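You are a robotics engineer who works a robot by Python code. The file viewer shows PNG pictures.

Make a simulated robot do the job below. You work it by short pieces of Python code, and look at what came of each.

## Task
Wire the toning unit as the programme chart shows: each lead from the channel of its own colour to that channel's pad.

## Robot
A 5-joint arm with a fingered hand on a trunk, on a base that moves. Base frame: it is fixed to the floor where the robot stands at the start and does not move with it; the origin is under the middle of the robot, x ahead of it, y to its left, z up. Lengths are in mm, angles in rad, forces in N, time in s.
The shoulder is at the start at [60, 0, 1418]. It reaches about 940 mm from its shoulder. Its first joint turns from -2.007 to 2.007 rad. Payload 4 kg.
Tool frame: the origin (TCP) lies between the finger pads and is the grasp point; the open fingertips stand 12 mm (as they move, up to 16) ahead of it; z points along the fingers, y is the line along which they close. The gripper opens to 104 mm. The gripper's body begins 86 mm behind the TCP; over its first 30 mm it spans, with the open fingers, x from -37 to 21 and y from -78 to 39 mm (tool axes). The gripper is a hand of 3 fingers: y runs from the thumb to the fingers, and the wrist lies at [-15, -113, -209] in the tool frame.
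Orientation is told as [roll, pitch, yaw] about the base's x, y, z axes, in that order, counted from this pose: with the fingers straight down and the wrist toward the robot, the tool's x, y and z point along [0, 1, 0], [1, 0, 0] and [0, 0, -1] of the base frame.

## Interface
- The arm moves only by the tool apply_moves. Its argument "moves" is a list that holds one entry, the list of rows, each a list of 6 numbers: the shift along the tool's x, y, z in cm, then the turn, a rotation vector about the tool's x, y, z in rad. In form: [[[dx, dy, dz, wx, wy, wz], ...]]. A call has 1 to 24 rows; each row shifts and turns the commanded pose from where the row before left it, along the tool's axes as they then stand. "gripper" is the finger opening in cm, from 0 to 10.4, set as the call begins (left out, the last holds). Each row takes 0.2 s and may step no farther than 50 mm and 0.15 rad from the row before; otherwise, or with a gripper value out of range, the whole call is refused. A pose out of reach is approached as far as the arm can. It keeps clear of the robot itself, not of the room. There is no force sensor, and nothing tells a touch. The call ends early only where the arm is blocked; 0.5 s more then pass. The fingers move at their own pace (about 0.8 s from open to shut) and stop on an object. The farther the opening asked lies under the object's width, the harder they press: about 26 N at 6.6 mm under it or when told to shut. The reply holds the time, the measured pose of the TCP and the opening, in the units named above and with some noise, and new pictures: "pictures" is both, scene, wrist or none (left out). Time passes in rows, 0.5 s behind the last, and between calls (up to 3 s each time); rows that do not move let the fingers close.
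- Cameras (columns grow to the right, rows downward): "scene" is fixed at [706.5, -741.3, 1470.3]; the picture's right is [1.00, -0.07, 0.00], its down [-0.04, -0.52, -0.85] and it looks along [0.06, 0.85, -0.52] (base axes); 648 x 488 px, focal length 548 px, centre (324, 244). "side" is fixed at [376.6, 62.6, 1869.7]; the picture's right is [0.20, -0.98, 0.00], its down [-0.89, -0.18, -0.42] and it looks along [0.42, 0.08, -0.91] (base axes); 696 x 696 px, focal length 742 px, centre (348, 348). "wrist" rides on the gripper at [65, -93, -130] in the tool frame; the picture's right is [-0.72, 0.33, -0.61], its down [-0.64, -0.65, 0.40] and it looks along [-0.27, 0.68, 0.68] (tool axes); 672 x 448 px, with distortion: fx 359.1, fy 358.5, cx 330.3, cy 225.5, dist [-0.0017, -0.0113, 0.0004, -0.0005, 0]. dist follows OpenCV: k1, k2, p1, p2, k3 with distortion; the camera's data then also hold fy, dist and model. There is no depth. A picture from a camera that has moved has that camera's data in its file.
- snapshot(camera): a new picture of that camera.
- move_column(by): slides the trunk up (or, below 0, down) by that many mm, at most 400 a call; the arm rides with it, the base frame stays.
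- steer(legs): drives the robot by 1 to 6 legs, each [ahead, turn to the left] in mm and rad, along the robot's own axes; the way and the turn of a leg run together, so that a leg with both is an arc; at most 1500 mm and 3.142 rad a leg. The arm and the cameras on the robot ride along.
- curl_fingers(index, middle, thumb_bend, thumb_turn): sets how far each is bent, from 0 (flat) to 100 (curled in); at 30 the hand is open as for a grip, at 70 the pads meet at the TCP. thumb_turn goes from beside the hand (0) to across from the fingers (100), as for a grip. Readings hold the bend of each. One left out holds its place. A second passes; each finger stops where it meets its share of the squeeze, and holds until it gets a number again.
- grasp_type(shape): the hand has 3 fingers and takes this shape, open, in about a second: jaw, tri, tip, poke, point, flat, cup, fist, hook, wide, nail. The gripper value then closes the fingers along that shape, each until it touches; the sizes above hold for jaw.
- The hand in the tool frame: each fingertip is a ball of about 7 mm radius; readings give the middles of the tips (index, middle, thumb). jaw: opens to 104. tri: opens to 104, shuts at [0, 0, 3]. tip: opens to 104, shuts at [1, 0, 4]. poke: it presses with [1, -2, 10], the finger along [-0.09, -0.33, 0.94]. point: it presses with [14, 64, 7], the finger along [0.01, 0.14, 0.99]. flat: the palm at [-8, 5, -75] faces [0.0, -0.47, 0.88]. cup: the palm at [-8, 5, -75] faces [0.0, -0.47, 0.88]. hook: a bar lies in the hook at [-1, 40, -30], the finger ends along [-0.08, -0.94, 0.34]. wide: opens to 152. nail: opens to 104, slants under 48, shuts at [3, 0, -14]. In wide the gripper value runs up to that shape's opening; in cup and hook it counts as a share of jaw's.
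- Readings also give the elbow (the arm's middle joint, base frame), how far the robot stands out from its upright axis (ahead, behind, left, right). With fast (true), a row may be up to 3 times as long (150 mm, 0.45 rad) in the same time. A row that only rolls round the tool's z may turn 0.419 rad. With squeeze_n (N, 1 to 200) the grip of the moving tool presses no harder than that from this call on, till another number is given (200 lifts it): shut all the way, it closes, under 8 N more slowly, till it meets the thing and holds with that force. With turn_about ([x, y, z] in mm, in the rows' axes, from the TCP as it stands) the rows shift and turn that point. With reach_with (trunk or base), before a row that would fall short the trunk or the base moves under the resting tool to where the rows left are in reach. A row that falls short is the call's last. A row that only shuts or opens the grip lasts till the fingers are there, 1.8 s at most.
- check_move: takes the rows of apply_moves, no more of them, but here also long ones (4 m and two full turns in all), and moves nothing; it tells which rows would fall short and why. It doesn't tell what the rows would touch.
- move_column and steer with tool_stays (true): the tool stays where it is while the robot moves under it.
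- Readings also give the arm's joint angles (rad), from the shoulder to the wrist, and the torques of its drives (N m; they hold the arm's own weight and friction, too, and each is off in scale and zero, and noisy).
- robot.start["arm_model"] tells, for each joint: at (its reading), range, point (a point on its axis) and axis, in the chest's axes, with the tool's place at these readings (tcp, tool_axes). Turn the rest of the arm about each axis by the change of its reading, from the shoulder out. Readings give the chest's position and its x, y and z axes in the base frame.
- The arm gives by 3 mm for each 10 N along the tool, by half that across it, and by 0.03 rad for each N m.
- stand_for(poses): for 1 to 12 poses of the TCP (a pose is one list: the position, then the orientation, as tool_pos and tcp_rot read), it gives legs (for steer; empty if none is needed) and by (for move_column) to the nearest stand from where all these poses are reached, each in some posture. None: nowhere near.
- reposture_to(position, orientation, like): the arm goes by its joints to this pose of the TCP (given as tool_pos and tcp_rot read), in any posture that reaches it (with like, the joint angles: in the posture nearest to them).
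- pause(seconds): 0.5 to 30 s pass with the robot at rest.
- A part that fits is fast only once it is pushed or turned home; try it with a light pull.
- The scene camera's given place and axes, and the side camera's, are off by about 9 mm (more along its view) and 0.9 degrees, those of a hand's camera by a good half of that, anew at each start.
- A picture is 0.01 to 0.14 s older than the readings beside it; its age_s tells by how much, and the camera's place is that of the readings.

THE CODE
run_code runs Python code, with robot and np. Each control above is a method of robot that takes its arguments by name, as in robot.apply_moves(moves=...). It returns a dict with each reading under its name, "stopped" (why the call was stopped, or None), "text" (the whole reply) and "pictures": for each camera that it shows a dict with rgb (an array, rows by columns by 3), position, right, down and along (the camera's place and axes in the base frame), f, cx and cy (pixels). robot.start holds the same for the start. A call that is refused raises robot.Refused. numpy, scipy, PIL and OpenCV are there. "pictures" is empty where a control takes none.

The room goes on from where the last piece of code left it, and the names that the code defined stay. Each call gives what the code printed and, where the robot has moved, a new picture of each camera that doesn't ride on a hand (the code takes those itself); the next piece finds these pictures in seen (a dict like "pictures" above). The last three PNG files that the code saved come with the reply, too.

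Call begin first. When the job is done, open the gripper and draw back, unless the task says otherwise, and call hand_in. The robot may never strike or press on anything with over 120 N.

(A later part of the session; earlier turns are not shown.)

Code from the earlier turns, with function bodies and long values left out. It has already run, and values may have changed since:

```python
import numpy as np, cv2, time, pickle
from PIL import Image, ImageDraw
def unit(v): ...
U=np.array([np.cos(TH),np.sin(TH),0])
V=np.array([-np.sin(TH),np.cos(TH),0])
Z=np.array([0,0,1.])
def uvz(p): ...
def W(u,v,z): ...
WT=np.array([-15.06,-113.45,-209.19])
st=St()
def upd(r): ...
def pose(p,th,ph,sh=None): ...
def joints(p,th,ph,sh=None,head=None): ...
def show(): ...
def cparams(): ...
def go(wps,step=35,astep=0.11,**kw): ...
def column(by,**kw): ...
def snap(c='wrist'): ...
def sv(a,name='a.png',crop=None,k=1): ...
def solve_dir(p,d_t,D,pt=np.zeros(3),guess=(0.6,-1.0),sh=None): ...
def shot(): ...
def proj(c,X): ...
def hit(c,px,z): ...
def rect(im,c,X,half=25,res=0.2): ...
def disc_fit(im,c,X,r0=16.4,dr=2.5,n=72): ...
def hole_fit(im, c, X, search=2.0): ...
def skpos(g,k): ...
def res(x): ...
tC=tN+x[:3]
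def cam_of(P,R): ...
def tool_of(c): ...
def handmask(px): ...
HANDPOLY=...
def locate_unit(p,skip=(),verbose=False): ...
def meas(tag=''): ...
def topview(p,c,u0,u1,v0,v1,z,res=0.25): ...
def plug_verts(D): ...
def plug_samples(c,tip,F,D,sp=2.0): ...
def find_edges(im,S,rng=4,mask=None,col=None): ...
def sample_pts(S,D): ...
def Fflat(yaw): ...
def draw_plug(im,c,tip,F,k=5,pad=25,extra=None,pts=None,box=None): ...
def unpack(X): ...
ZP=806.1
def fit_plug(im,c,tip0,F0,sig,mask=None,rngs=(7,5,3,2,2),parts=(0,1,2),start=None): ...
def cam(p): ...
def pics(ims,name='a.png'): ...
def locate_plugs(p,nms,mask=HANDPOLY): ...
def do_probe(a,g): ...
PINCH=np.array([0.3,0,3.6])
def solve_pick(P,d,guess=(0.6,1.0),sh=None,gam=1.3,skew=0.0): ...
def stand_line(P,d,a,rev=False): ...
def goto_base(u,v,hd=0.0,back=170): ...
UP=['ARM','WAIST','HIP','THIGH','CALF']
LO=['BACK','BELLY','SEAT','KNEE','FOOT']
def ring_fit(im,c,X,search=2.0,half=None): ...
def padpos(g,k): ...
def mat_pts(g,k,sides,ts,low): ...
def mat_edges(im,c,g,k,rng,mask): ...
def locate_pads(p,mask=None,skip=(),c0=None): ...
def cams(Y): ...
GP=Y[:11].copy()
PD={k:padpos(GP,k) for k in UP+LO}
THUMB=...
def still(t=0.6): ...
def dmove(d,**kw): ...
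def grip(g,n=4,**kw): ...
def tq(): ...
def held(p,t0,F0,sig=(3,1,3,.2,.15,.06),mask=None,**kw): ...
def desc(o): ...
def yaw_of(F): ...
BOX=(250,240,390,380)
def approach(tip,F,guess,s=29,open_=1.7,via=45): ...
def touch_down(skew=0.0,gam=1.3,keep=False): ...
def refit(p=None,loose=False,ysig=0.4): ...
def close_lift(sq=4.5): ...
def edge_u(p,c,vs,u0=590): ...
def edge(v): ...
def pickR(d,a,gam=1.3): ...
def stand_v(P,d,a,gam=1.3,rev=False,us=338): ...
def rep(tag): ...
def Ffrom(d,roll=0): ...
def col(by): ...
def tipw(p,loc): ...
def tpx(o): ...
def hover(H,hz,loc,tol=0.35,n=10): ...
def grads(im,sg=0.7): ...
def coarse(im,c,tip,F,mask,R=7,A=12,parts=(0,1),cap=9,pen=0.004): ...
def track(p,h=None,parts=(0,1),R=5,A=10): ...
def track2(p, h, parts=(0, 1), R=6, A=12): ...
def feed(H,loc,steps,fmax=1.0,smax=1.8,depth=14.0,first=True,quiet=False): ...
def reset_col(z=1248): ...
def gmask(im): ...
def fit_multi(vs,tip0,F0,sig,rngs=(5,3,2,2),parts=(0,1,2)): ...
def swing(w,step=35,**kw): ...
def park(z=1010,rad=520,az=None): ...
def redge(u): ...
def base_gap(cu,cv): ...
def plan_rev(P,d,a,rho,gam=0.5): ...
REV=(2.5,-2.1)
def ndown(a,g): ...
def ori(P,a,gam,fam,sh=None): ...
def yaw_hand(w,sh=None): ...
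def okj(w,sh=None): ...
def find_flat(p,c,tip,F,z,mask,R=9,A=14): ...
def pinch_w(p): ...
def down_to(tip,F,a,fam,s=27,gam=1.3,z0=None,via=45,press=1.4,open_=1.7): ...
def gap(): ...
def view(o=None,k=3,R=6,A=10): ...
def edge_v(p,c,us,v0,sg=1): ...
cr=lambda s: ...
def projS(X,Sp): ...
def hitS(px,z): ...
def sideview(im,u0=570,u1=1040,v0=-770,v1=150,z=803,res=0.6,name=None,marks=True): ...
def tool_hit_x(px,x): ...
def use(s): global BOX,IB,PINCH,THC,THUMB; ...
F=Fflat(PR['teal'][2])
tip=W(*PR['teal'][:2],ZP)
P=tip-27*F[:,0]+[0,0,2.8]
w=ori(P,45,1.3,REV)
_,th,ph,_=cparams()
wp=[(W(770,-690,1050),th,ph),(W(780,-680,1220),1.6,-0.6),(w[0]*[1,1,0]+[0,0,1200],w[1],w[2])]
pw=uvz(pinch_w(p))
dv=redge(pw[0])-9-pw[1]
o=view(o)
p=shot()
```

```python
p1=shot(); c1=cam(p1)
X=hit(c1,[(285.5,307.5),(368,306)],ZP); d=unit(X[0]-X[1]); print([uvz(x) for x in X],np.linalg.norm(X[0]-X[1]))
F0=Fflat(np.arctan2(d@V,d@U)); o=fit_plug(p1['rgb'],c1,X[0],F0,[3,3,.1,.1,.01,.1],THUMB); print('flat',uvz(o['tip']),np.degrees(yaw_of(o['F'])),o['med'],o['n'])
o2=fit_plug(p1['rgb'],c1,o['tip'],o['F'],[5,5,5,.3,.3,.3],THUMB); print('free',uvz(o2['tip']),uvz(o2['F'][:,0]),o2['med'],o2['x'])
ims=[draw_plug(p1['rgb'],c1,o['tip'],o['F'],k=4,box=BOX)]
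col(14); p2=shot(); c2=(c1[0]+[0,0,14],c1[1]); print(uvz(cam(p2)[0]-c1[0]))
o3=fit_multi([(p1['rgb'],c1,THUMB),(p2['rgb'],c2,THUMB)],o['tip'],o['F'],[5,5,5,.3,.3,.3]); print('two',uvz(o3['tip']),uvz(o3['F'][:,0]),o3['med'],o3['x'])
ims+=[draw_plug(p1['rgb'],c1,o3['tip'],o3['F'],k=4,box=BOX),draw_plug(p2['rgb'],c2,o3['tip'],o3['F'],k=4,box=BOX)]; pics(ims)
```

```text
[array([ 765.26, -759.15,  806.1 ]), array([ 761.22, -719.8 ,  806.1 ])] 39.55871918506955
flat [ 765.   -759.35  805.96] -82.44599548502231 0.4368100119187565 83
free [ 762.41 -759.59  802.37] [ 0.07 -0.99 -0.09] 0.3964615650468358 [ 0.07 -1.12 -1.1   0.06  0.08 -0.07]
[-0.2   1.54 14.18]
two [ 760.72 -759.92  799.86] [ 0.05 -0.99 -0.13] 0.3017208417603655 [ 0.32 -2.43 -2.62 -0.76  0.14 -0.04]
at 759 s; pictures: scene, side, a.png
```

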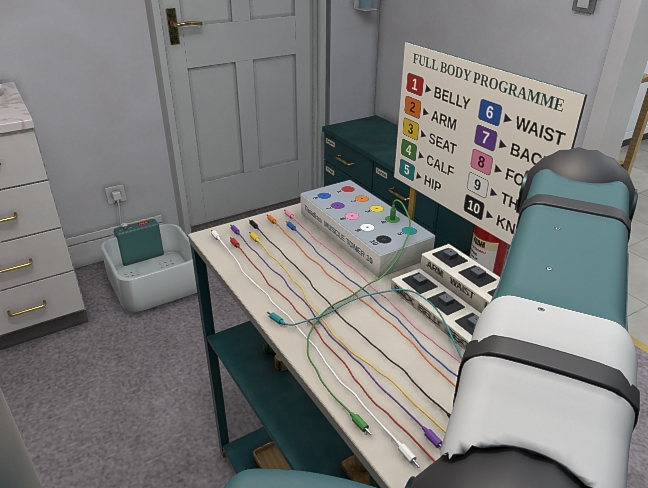

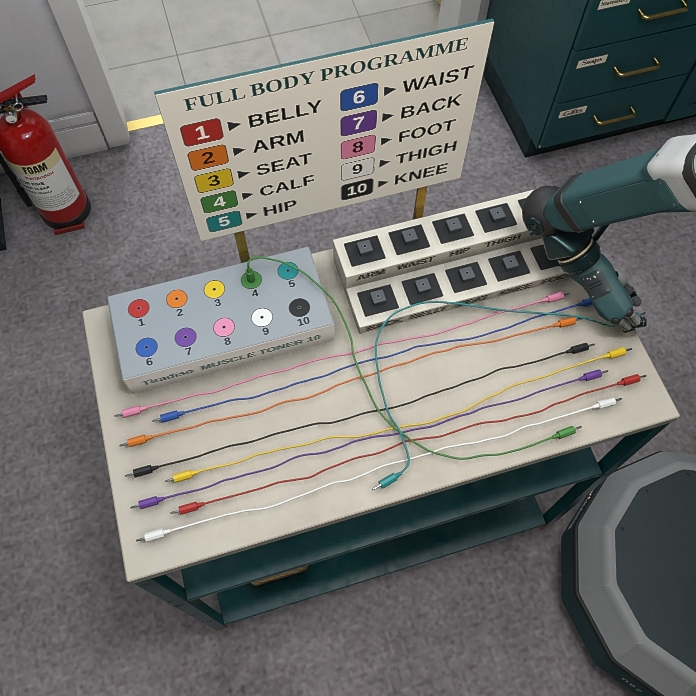

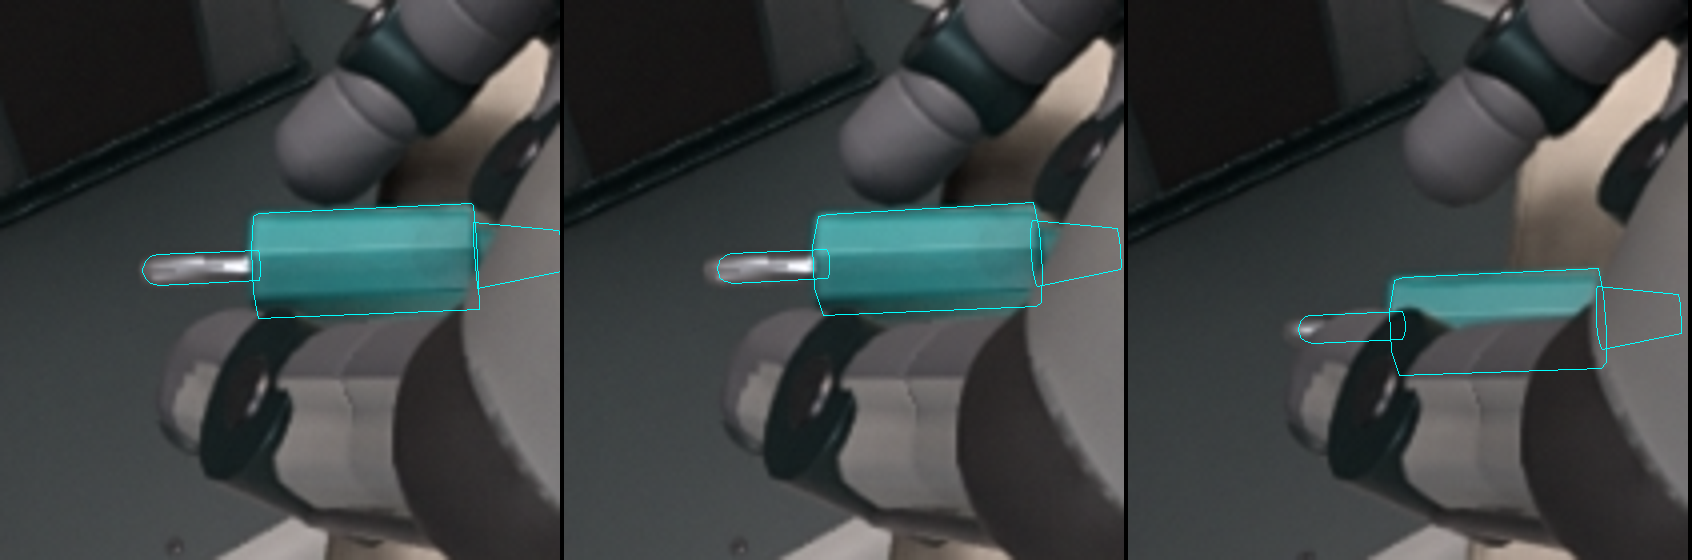

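```python
def center_on(Pt,tol=0.8,n=4):
    for i in range(n):
        ps=[uvz(st.p+st.R@PINCH)]
        for k in range(2): still(0.5); ps.append(uvz(st.p+st.R@PINCH))
        e=Pt-W(*np.mean(ps[1:],0))
        if np.linalg.norm(e[:2])<tol: break
        dmove(e*[1,1,0],tail=2)
    return e
tip,F=o['tip'],Fflat(yaw_of(o['F'])); Pt=tip-19.5*F[:,0]; Pt[2]=ZP-0.3
e=center_on(Pt); print(e); t0=tq(); col(e[2]+3); 
for i in range(3): col(-1); print(tq()-t0,uvz(st.p+st.R@PINCH))
p=shot(); c=cam(p); o=find_flat(p,c,tip,F,ZP,THUMB,R=5,A=6); st.h=dict(tip=p['tR'].T@(o['tip']-p['tp']),F=p['tR'].T@o['F'],n=o['n'],med=o['med']); print(desc(st.h),o['sc'])
st.ims=[draw_plug(p['rgb'],c,o['tip'],o['F'],k=3,box=BOX)]
grip(0,8,squeeze_n=6); o=view(st.h,R=7,A=14); print(st.r['fingertips'])
pics(st.ims)
```

```text
[  0.36  -0.93 -19.14]
[-0.12  0.26 -0.28 -0.2  -0.04] [ 761.99 -739.87  805.94]
[-0.2   0.43 -0.37 -0.41 -0.15] [ 761.86 -739.91  805.44]
[ 0.23  0.77 -0.08 -0.64 -0.13] [ 762.78 -740.06  804.84]
tip [13.26 -7.1  14.91] s 18.6 h -1.2 y -1.3 a 45.5 dy -18.2 n 90 med 0.31 0.8640419117598293
  gap 25.4 tip [15.45 -5.58 15.04] s 19.7 h -2.2 y -0.5 a 44.1 dy -14.9 n 79 med 0.20 sc 0.97
[[0.8, 11.8, 4.2], [-8.1, -2.5, -53.2], [-0.4, -13.6, 2.3]]
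at 771 s; pictures: scene, side, a.png
```

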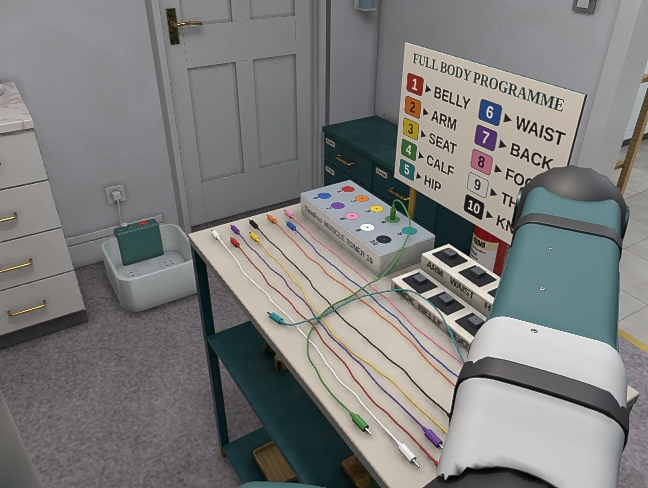

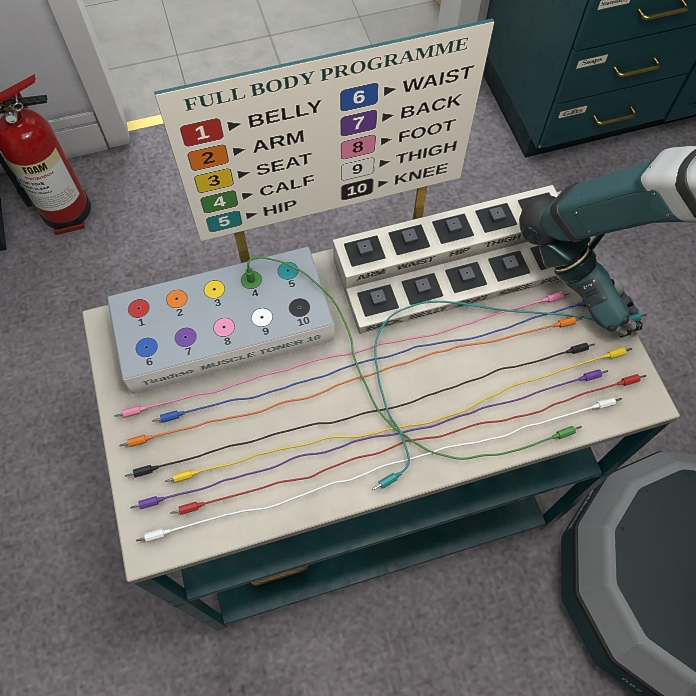

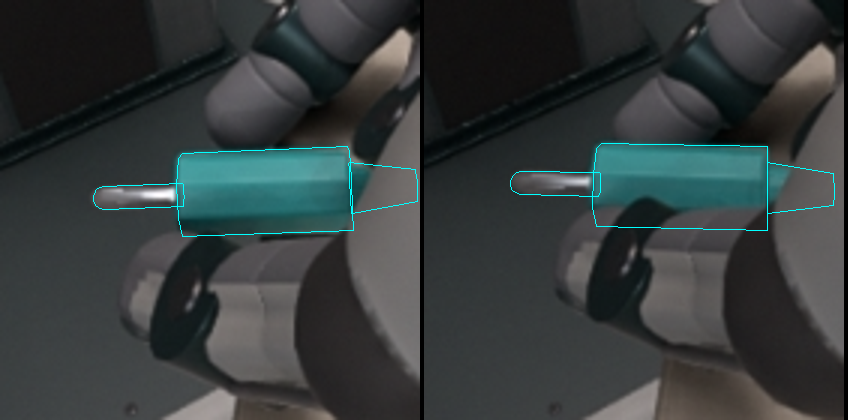

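```python
st.ims=[]; col(2.5); o=view(o); grip(0,8,squeeze_n=200); o=view(o,R=7,A=14); print(st.r['fingertips']); still(2); o=view(o,R=7,A=14); print(st.r['fingertips'])
pics(st.ims)
```

```text
gap 25.4 tip [15.48 -5.47 14.98] s 19.6 h -2.4 y -0.7 a 44.4 dy -14.1 n 79 med 0.20 sc 0.98
  gap 22.5 tip [16.32 -4.48 14.73] s 19.8 h -2.9 y -0.5 a 43.7 dy -11.5 n 79 med 0.33 sc 0.96
[[2.0, 10.2, 3.5], [-7.4, -1.6, -57.9], [1.5, -12.3, 2.3]]
  gap 22.8 tip [17.21 -3.7  14.64] s 20.3 h -3.3 y -0.6 a 42.7 dy -8.8 n 80 med 0.26 sc 0.95
[[2.0, 10.2, 3.5], [-7.4, -1.6, -57.9], [1.7, -12.6, 2.8]]
at 775 s; pictures: scene, side, a.png
```

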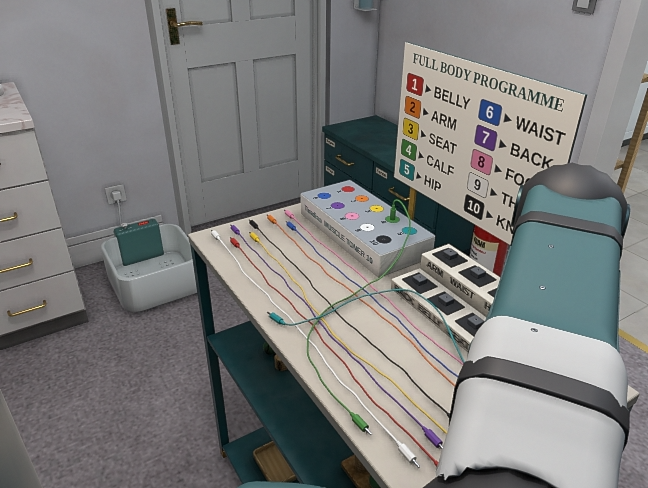

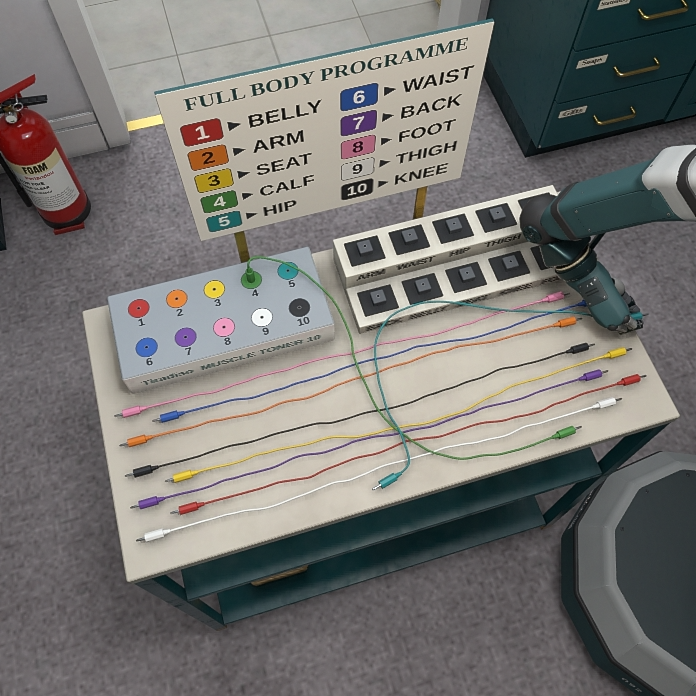

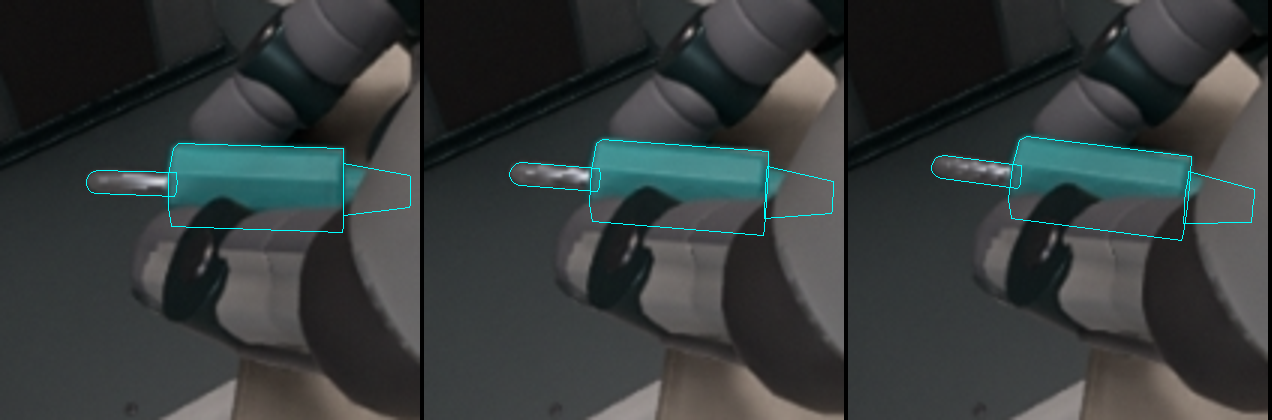

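```python
st.ims=[]
for i in range(4):
    still(3.5); o=view(o,R=7,A=14); print(st.r['fingertips'])
pics(st.ims)
```

```text
gap 21.0 tip [17.09 -3.62 14.59] s 20.1 h -3.5 y -0.7 a 43.3 dy -8.4 n 81 med 0.26 sc 0.96
[[2.0, 10.2, 3.5], [-7.4, -1.6, -57.9], [1.1, -10.8, 2.4]]
  gap 21.0 tip [17.04 -3.58 14.58] s 20.1 h -3.6 y -0.8 a 43.8 dy -8.1 n 81 med 0.24 sc 0.96
[[2.0, 10.2, 3.5], [-7.4, -1.6, -57.9], [1.1, -10.8, 2.4]]
  gap 21.1 tip [17.18 -3.24 14.49] s 20.0 h -4.0 y -0.2 a 44.5 dy -8.7 n 81 med 0.23 sc 0.97
[[2.5, 10.7, 4.1], [-7.4, -1.6, -57.9], [1.2, -10.4, 2.7]]
  gap 21.1 tip [17.15 -3.17 14.48] s 20.0 h -3.9 y -0.2 a 44.4 dy -8.5 n 81 med 0.23 sc 0.98
[[2.5, 10.7, 4.1], [-7.4, -1.6, -57.9], [1.2, -10.4, 2.7]]
at 789 s; pictures: scene, side, a.png
```

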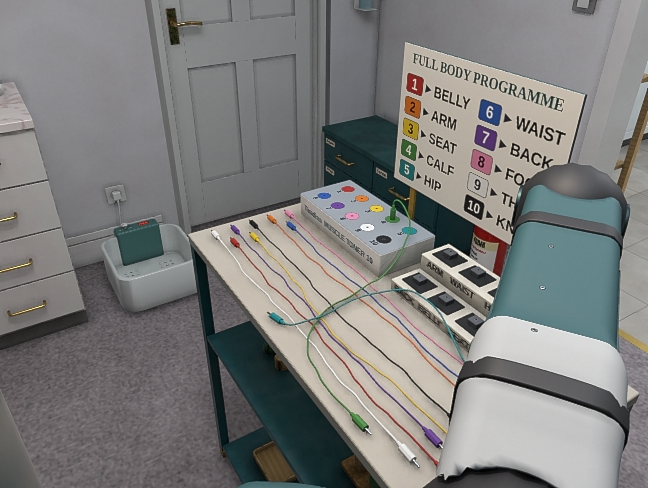

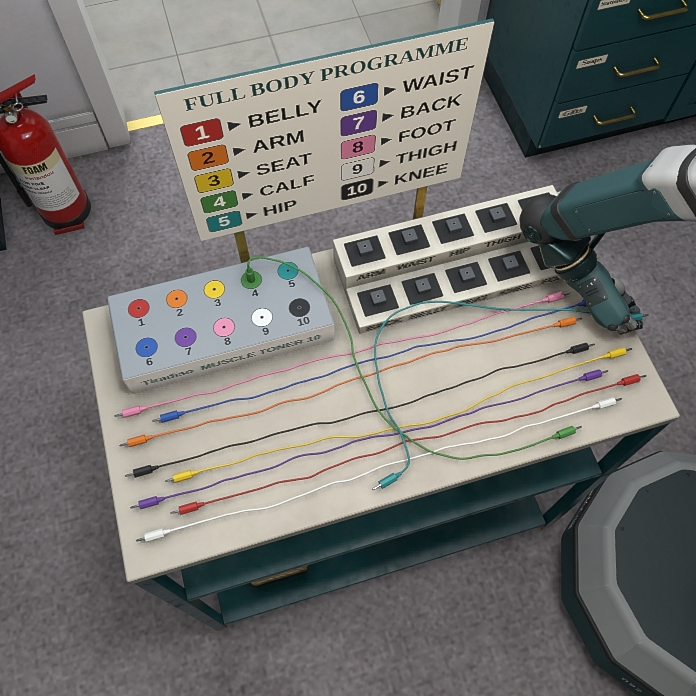

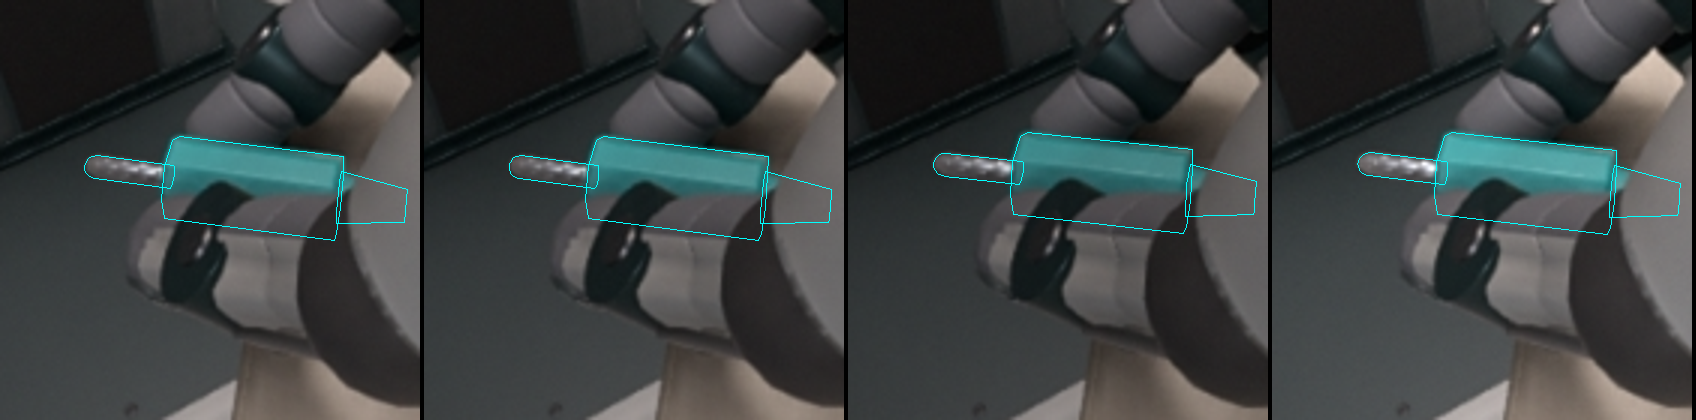

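```python
st.ims=[]; st.h=o
p=shot(); print(uvz(p['tp']+p['tR']@o['tip']),uvz(p['tR']@o['F'][:,0]))
dmove(W(0,-8,0),step=4,tail=3); p=shot(); T=p['tp']+p['tR']@o['tip']; D=p['tR']@o['F'][:,0]; rear=T-38*D; print(uvz(T),uvz(rear))
t0=tq(); col(ZP+0.3-rear[2]); print(tq()-t0); o=view(o)
grip(1.8,5); p=shot(); c=cam(p); T=p['tp']+p['tR']@o['tip']; Fw=p['tR']@o['F']
sv(p,'b.png',crop=(230,220,420,400),k=4)
print(coarse(p['rgb'],c,T,Fw,THUMB,R=12,A=25)); pics(st.ims)
```

```text
[ 761.44 -760.48  811.1 ] [-0.04 -1.    0.02]
[ 760.51 -767.87  810.39] [ 762.62 -729.94  809.82]
[-0.3   0.39 -0.08 -0.16  0.02]
  gap 21.3 tip [16.62 -3.68 14.6 ] s 19.7 h -3.9 y -1.1 a 45.5 dy -7.6 n 79 med 0.29 sc 0.93
(np.float64(0.9610953024804504), np.float64(-1.0), np.float64(-1.5), np.float64(0.0))
at 793 s; pictures: scene, side, b.png, a.png
```

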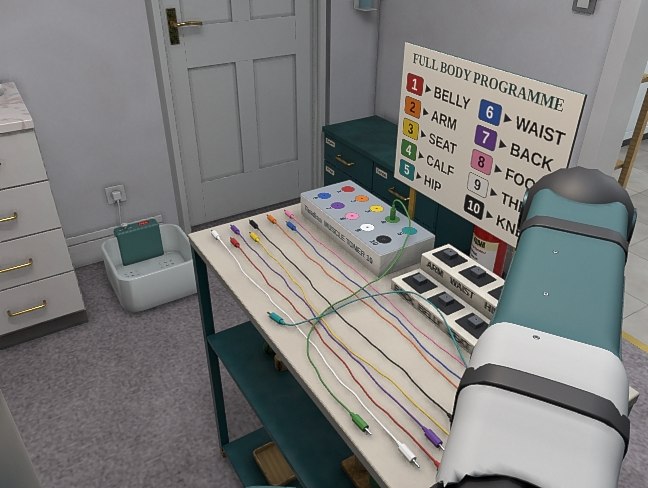

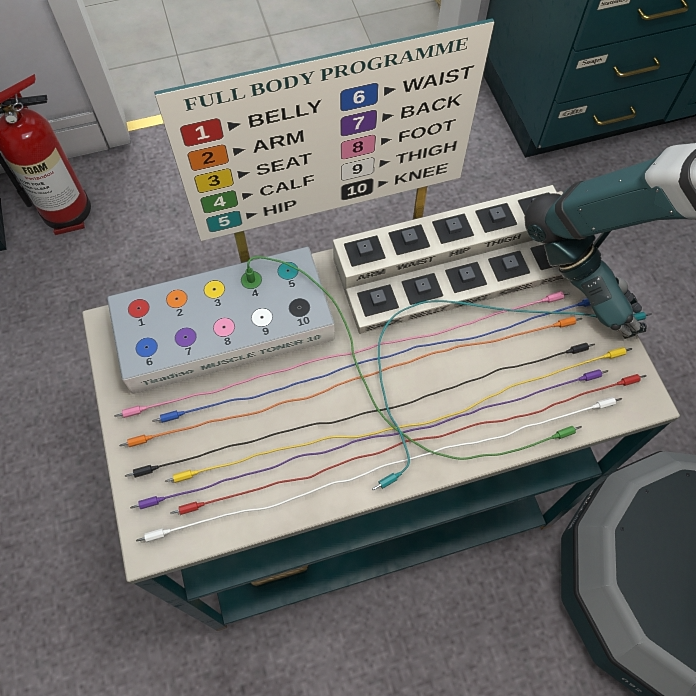

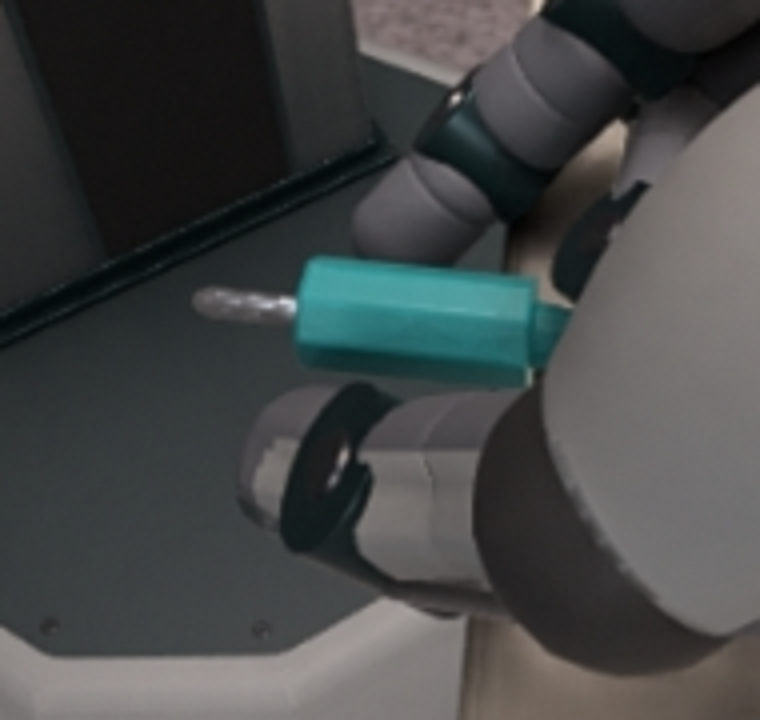

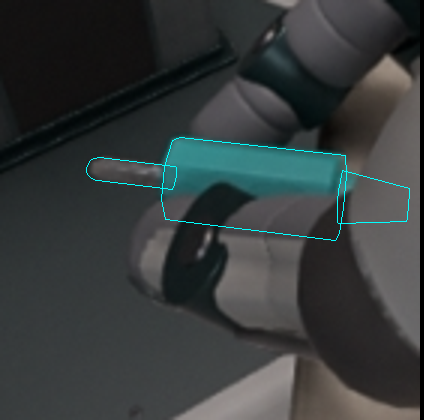

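```python
def flat_in_tool(tip,F,R=6,A=8):
    p=shot(); c=cam(p); o=find_flat(p,c,tip,F,ZP,THUMB,R=R,A=A)
    st.h=dict(tip=p['tR'].T@(o['tip']-p['tp']),F=p['tR'].T@o['F'],n=o['n'],med=o['med']); st.ims.append(draw_plug(p['rgb'],c,o['tip'],o['F'],k=3,box=BOX))
    print('flat',uvz(o['tip']),'yaw %.1f'%np.degrees(yaw_of(o['F'])),desc(st.h),'sc %.2f'%o['sc']); return o,p
st.ims=[]
T[2]=ZP; o,p=flat_in_tool(T,Fflat(yaw_of(Fw)))
Pt=o['tip']-27*o['F'][:,0]; Pt[2]=ZP-1.0; e=Pt-pinch_w(p); print(uvz(e)); t0=tq()
col(e[2]); e=center_on(Pt,tol=1.0); print(uvz(e),tq()-t0); o,p=flat_in_tool(o['tip'],o['F'])
grip(0,8,squeeze_n=6); o=view(st.h,R=7,A=14); col(3); grip(0,8,squeeze_n=200); o=view(o,R=7,A=14); dmove([0,0,25],step=6); still(5); o=view(o,R=7,A=14); print(st.r['fingertips'])
pics(st.ims)
```

```text
flat [ 761.18 -767.69  806.07] yaw -93.0 tip [17.06 -3.51 14.45] s 19.9 h -4.2 y -0.5 a 45.3 dy -8.6 n 95 med 0.21 sc 0.97
[0.83 7.09 3.26]
[-0.48 -0.39  0.76] [ 0.24 -0.52 -0.22  0.06  0.01]
flat [ 762.22 -766.79  805.99] yaw -93.1 tip [19.89 -4.15 20.87] s 26.5 h -1.6 y -0.6 a 45.2 dy -7.7 n 111 med 0.11 sc 0.95
  gap 22.2 tip [19.36 -5.33 21.45] s 26.6 h -1.3 y -1.7 a 46.2 dy -7.9 n 85 med 0.18 sc 0.97
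  gap 20.0 tip [19.81 -4.27 21.  ] s 26.5 h -1.9 y -1.1 a 46.1 dy -6.8 n 87 med 0.23 sc 0.98
  gap 20.0 tip [19.23 -4.72 21.08] s 26.2 h -1.8 y -1.3 a 46.9 dy -7.6 n 86 med 0.22 sc 0.96
[[0.9, 9.4, 3.7], [-9.5, -2.3, -58.4], [0.1, -10.6, 2.2]]
at 811 s; pictures: scene, side
```

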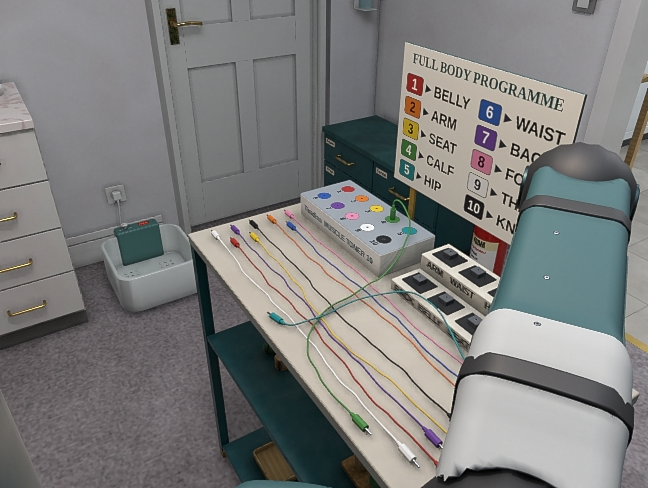

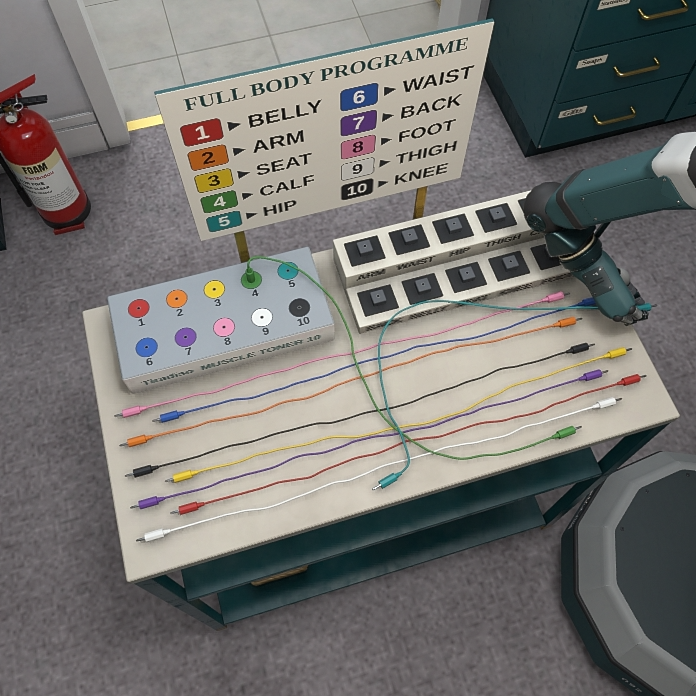

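```python
st.h=o
HP=np.array([(x,y,z) for x in(-37,21) for y in(-78,39) for z in(-116,-86)]+[(x,y,z) for x in(-20,18) for y,z in((45,-70),(36,-40),(26,-15),(18,8),(-19,8),(-36,-20),(-52,-60))]+[(65+a,-93+b,-130+c_) for a in(-22,22) for b in(-22,22) for c_ in (-22,22)],float)
def clear(w,sh=None):
    P,R=pose(*w,sh=sh); X=np.array([uvz(P+R@h) for h in HP]); wr=uvz(P+R@WT)
    return 'umax %.0f zmin body %.0f cam %s wrist %s'%(X[:,0].max(),X[:8,2].min(),uvz(P+R@tC).round(),wr.round())
def ins_pose(H,hz=0,h=None,sh=None,guess=(0.6,-1.0)):
    h=st.h if h is None else h
    return solve_dir(H+[0,0,hz],h['F'][:,0],-Z,pt=h['tip'],guess=guess,sh=sh)
H=PD['HIP']; w=ins_pose(H,-14); print(np.degrees(w[1:]),okj(w),joints(*w),clear(w)); R=pose(*w)[1]; print([uvz(R[:,i]) for i in range(3)])
_,th,ph,_=cparams()
wp=[(W(780,-700,900),th,ph),(W(800,-640,980),2.0,-1.9),(W(850,-580,1000),1.3,-1.5),(W(900,-530,985),w[1],w[2])]
print([okj(x) for x in wp]); go(wp,step=14,astep=0.07,tail=3); show(); st.ims=[]; o=view(st.h); pics(st.ims,'c.png'); sv(o['img'],'b.png',k=1.5)
```

```text
[ 29.88 -51.41] True {'q1': np.float64(-0.04641306083221952), 'up': np.float64(-0.4649417062832806), 'el': np.float64(1.4214028525795954), 'wr': np.float64(-0.43498203157636994), 'ph': np.float64(-0.8973477368630415), 'D': np.float64(528.8047100383028), 'rho': np.float64(510.4470241953107)} umax 1002 zmin body 929 cam [ 826. -559.  928.] wrist [ 821. -596. 1038.]
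[array([-0.69,  0.24, -0.68]), array([0.21, 0.97, 0.13]), array([ 0.69, -0.05, -0.72])]
[np.True_, np.True_, np.True_, np.True_]
uvz [ 902.26 -531.19  984.1 ] az/th/ph deg [ 40.3   30.04 -51.7 ] off 0.0014 w 4.5 q [-0.08  0.63  2.03 -0.56 -0.9 ] sh [ 422.06 -914.78 1176.29] head 35.9 err [ 2.55  0.02 -0.9 ] [-0.23 -0.14 -0.02]
  gap 20.0 tip [19.3  -4.51 21.02] s 26.1 h -2.0 y -1.5 a 47.1 dy -6.7 n 85 med 0.20 sc 0.92
at 820 s; pictures: scene, side, c.png, b.png
```

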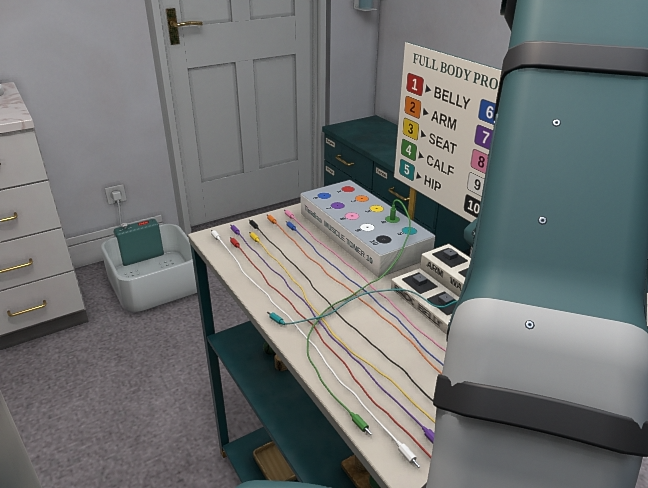

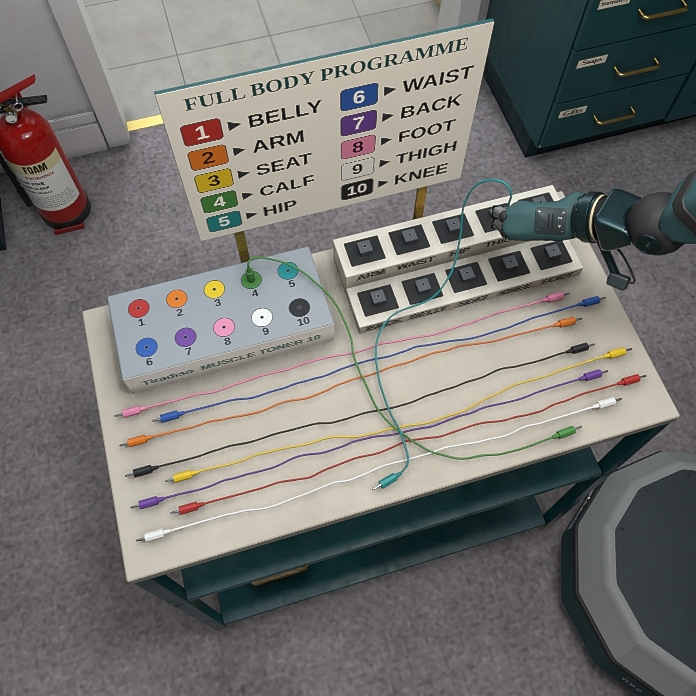

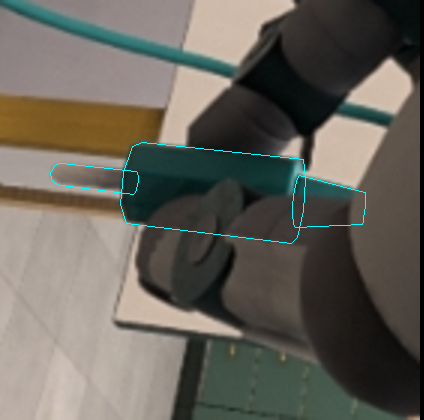

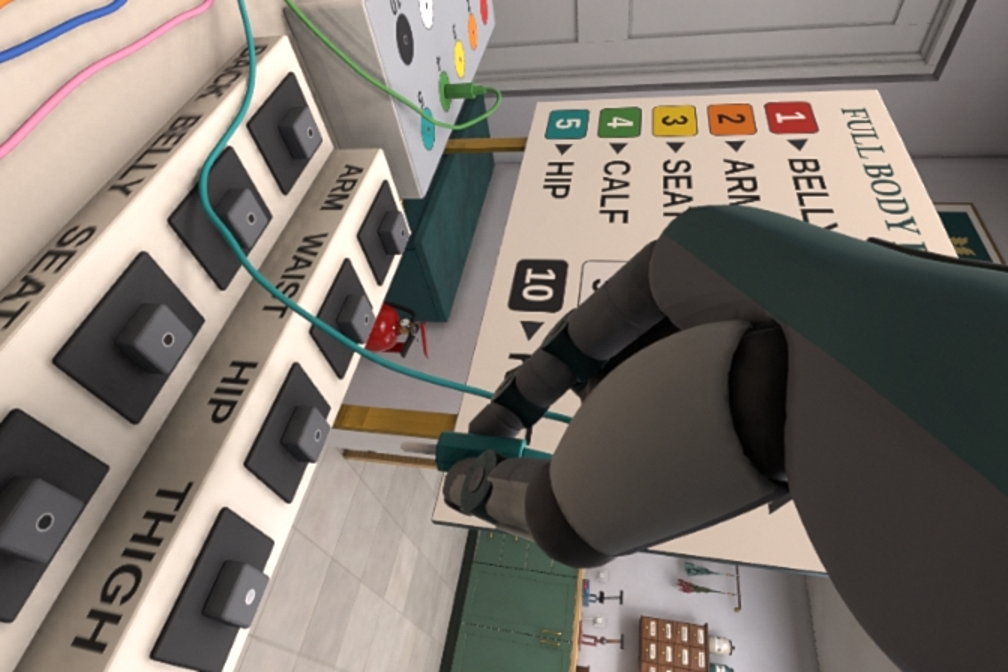

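```python
st.h=o
w=ins_pose(H,40); go([w],step=12); b=st.p-st.cp; w=ins_pose(H,12); go([(w[0]-b,w[1],w[2])],step=8,tail=3)
def overlay(p,c,names=None):
    I=Image.fromarray(p['rgb']).resize((1344,896),Image.BICUBIC); d=ImageDraw.Draw(I)
    for k in UP+LO:
        if ((PD[k]-c[0])@c[1])[2]<40: continue
        q=(proj(c,PD[k])[0]+.5)*2; d.line((q[0]-6,q[1],q[0]+6,q[1]),fill=(0,255,0)); d.line((q[0],q[1]-6,q[0],q[1]+6),fill=(0,255,0))
        e=mat_edges(p['rgb'],c,GP,k,2,HANDPOLY)
        if e:
            for q in (e[4]+.5)*2: d.ellipse((q[0]-1.5,q[1]-1.5,q[0]+1.5,q[1]+1.5),fill=(255,0,255))
    return np.array(I)
for i in range(4):
    still(0.5); p=shot(); c,n,e=locate_pads(p); Pt,Rt=tool_of(c); o=track(p); Hh,sc=ring_fit(p['rgb'],c,H)
    print(uvz(Pt-p['tp']),n,round(e,2),'tip-H',uvz(Pt+Rt@o['tip']-H),'ring',uvz(Hh-H),round(sc),desc(o))
sv(overlay(p,c),'a.png')
```

```text
[ 0.05 -0.09 -0.15] 242 0.17 tip-H [-1.32  2.95 13.46] ring [-0.08 -0.    0.  ] 23 tip [20.45 -3.18 20.69] s 26.5 h -2.4 y -1.5 a 45.6 dy -3.7 n 85 med 0.29
[ 0.05 -0.08 -0.24] 242 0.17 tip-H [-1.3   2.93 13.47] ring [-0.08 -0.    0.  ] 23 tip [20.45 -3.2  20.7 ] s 26.5 h -2.3 y -1.5 a 45.6 dy -3.7 n 86 med 0.25
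[ 0.05 -0.09 -0.25] 245 0.18 tip-H [-0.69  1.71 13.88] ring [0. 0. 0.] 22 tip [19.44 -4.2  20.88] s 26.1 h -2.0 y -1.5 a 46.8 dy -6.0 n 84 med 0.18
[ 0.05 -0.08 -0.24] 244 0.18 tip-H [ 1.91 -3.56 15.49] ring [-0.08 -0.    0.  ] 25 tip [15.32 -8.6  21.78] s 25.1 h -0.8 y -2.0 a 52.4 dy -15.2 n 79 med 0.25
at 827 s; pictures: scene, side, a.png
```

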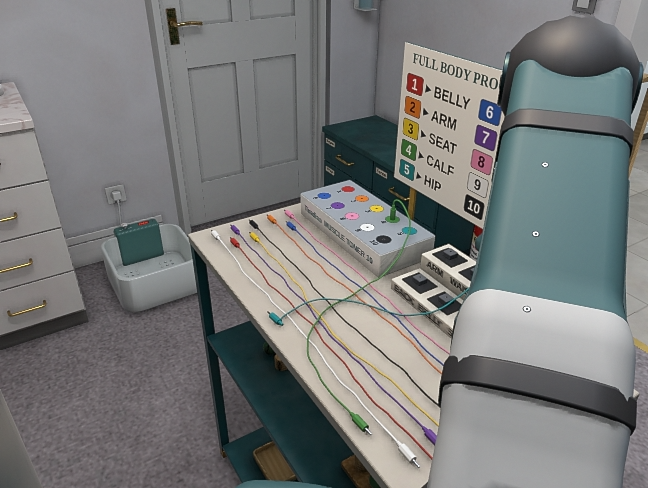

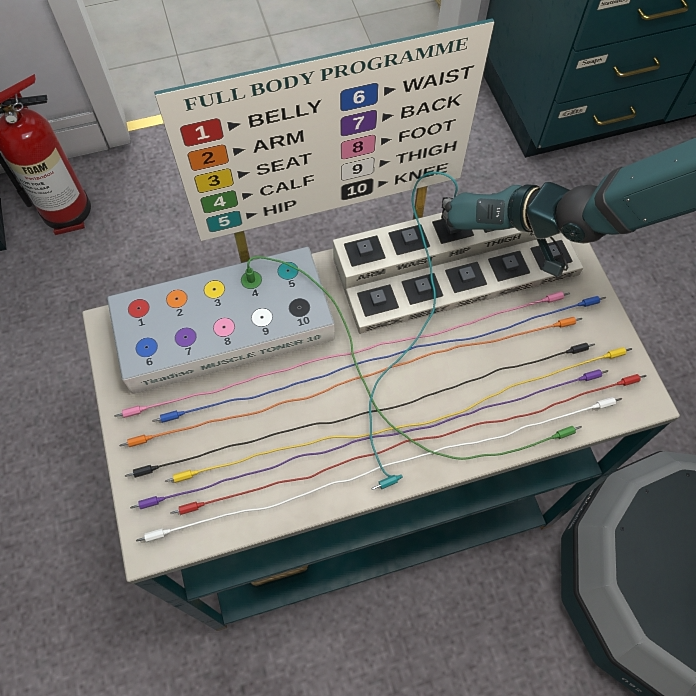

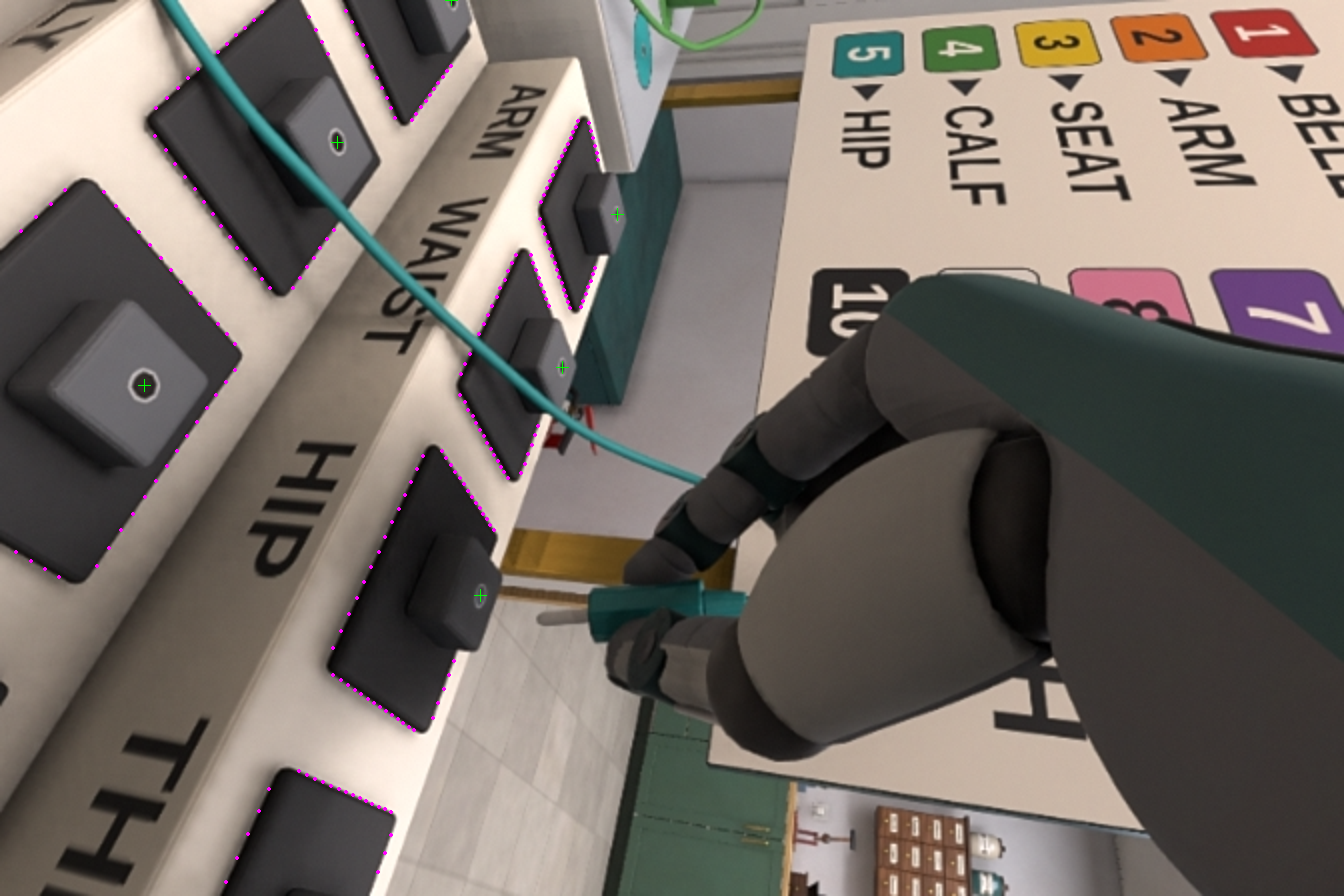

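```python
for l in st.log[-9:]: print(l['time_s'],l['width'],l['bend'],l['fingertips'])
st.ims=[]
for i in range(4):
    still(1.0); o=view(o,R=8,A=16); print(st.r['fingertips'])
pics(st.ims,'c.png'); sv(snap('side'),'b.png',crop=(330,120,600,330),k=4)
```

```text
810.8 4.5 [67.0, 100.0, 67.0, 100.0] [[0.9, 9.4, 3.7], [-9.5, -2.3, -58.4], [0.1, -10.6, 2.2]]
816.1 4.5 [67.0, 100.0, 67.0, 100.0] [[0.9, 9.4, 3.7], [-9.5, -2.3, -58.4], [0.1, -10.6, 2.2]]
820.1 4.5 [67.0, 100.0, 67.0, 100.0] [[0.9, 9.4, 3.7], [-9.5, -2.3, -58.4], [0.1, -10.6, 2.2]]
822.1 4.5 [68.0, 100.0, 67.0, 100.0] [[0.9, 9.4, 3.7], [-9.5, -2.3, -58.4], [2.2, -11.1, 2.9]]
823.4 4.6 [68.0, 100.0, 67.0, 100.0] [[0.9, 9.4, 3.7], [-9.5, -2.3, -58.4], [0.9, -10.8, 3.0]]
823.9 4.6 [68.0, 100.0, 67.0, 100.0] [[0.9, 9.4, 3.7], [-9.5, -2.3, -58.4], [0.9, -10.8, 3.0]]
824.6 4.6 [68.0, 100.0, 67.0, 100.0] [[0.9, 9.4, 3.7], [-9.5, -2.3, -58.4], [0.9, -10.8, 3.0]]
825.7 4.6 [67.0, 100.0, 67.0, 100.0] [[0.9, 9.4, 3.7], [-9.5, -2.3, -58.4], [-0.4, -11.3, 1.8]]
827.2 3.6 [68.0, 100.0, 67.0, 100.0] [[0.9, 9.4, 3.7], [-9.5, -2.3, -58.4], [-4.0, -11.3, 2.2]]
  gap 20.2 tip [21.98 -1.51 20.42] s 27.4 h -2.6 y -1.3 a 43.4 dy -0.5 n 88 med 0.23 sc 0.69
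[[0.9, 9.4, 3.7], [-9.5, -2.3, -58.4], [3.3, -10.8, 3.4]]
  gap 20.0 tip [22.43 -0.26 19.88] s 27.3 h -3.3 y -1.5 a 43.3 dy 2.7 n 86 med 0.27 sc 0.85
[[0.9, 9.4, 3.7], [-9.5, -2.3, -58.4], [4.3, -10.6, 3.3]]
  gap 20.4 tip [20.13 -3.14 20.77] s 26.3 h -2.8 y -1.8 a 47.2 dy -3.0 n 81 med 0.21 sc 0.87
[[0.9, 9.4, 3.7], [-9.5, -2.3, -58.4], [1.9, -11.0, 3.0]]
  gap 20.4 tip [19.73 -3.76 20.96] s 26.2 h -2.5 y -1.7 a 47.4 dy -4.5 n 83 med 0.20 sc 0.91
[[0.9, 9.4, 3.7], [-9.5, -2.3, -58.4], [-0.1, -11.0, 2.9]]
at 832 s; pictures: scene, side, c.png, b.png
```

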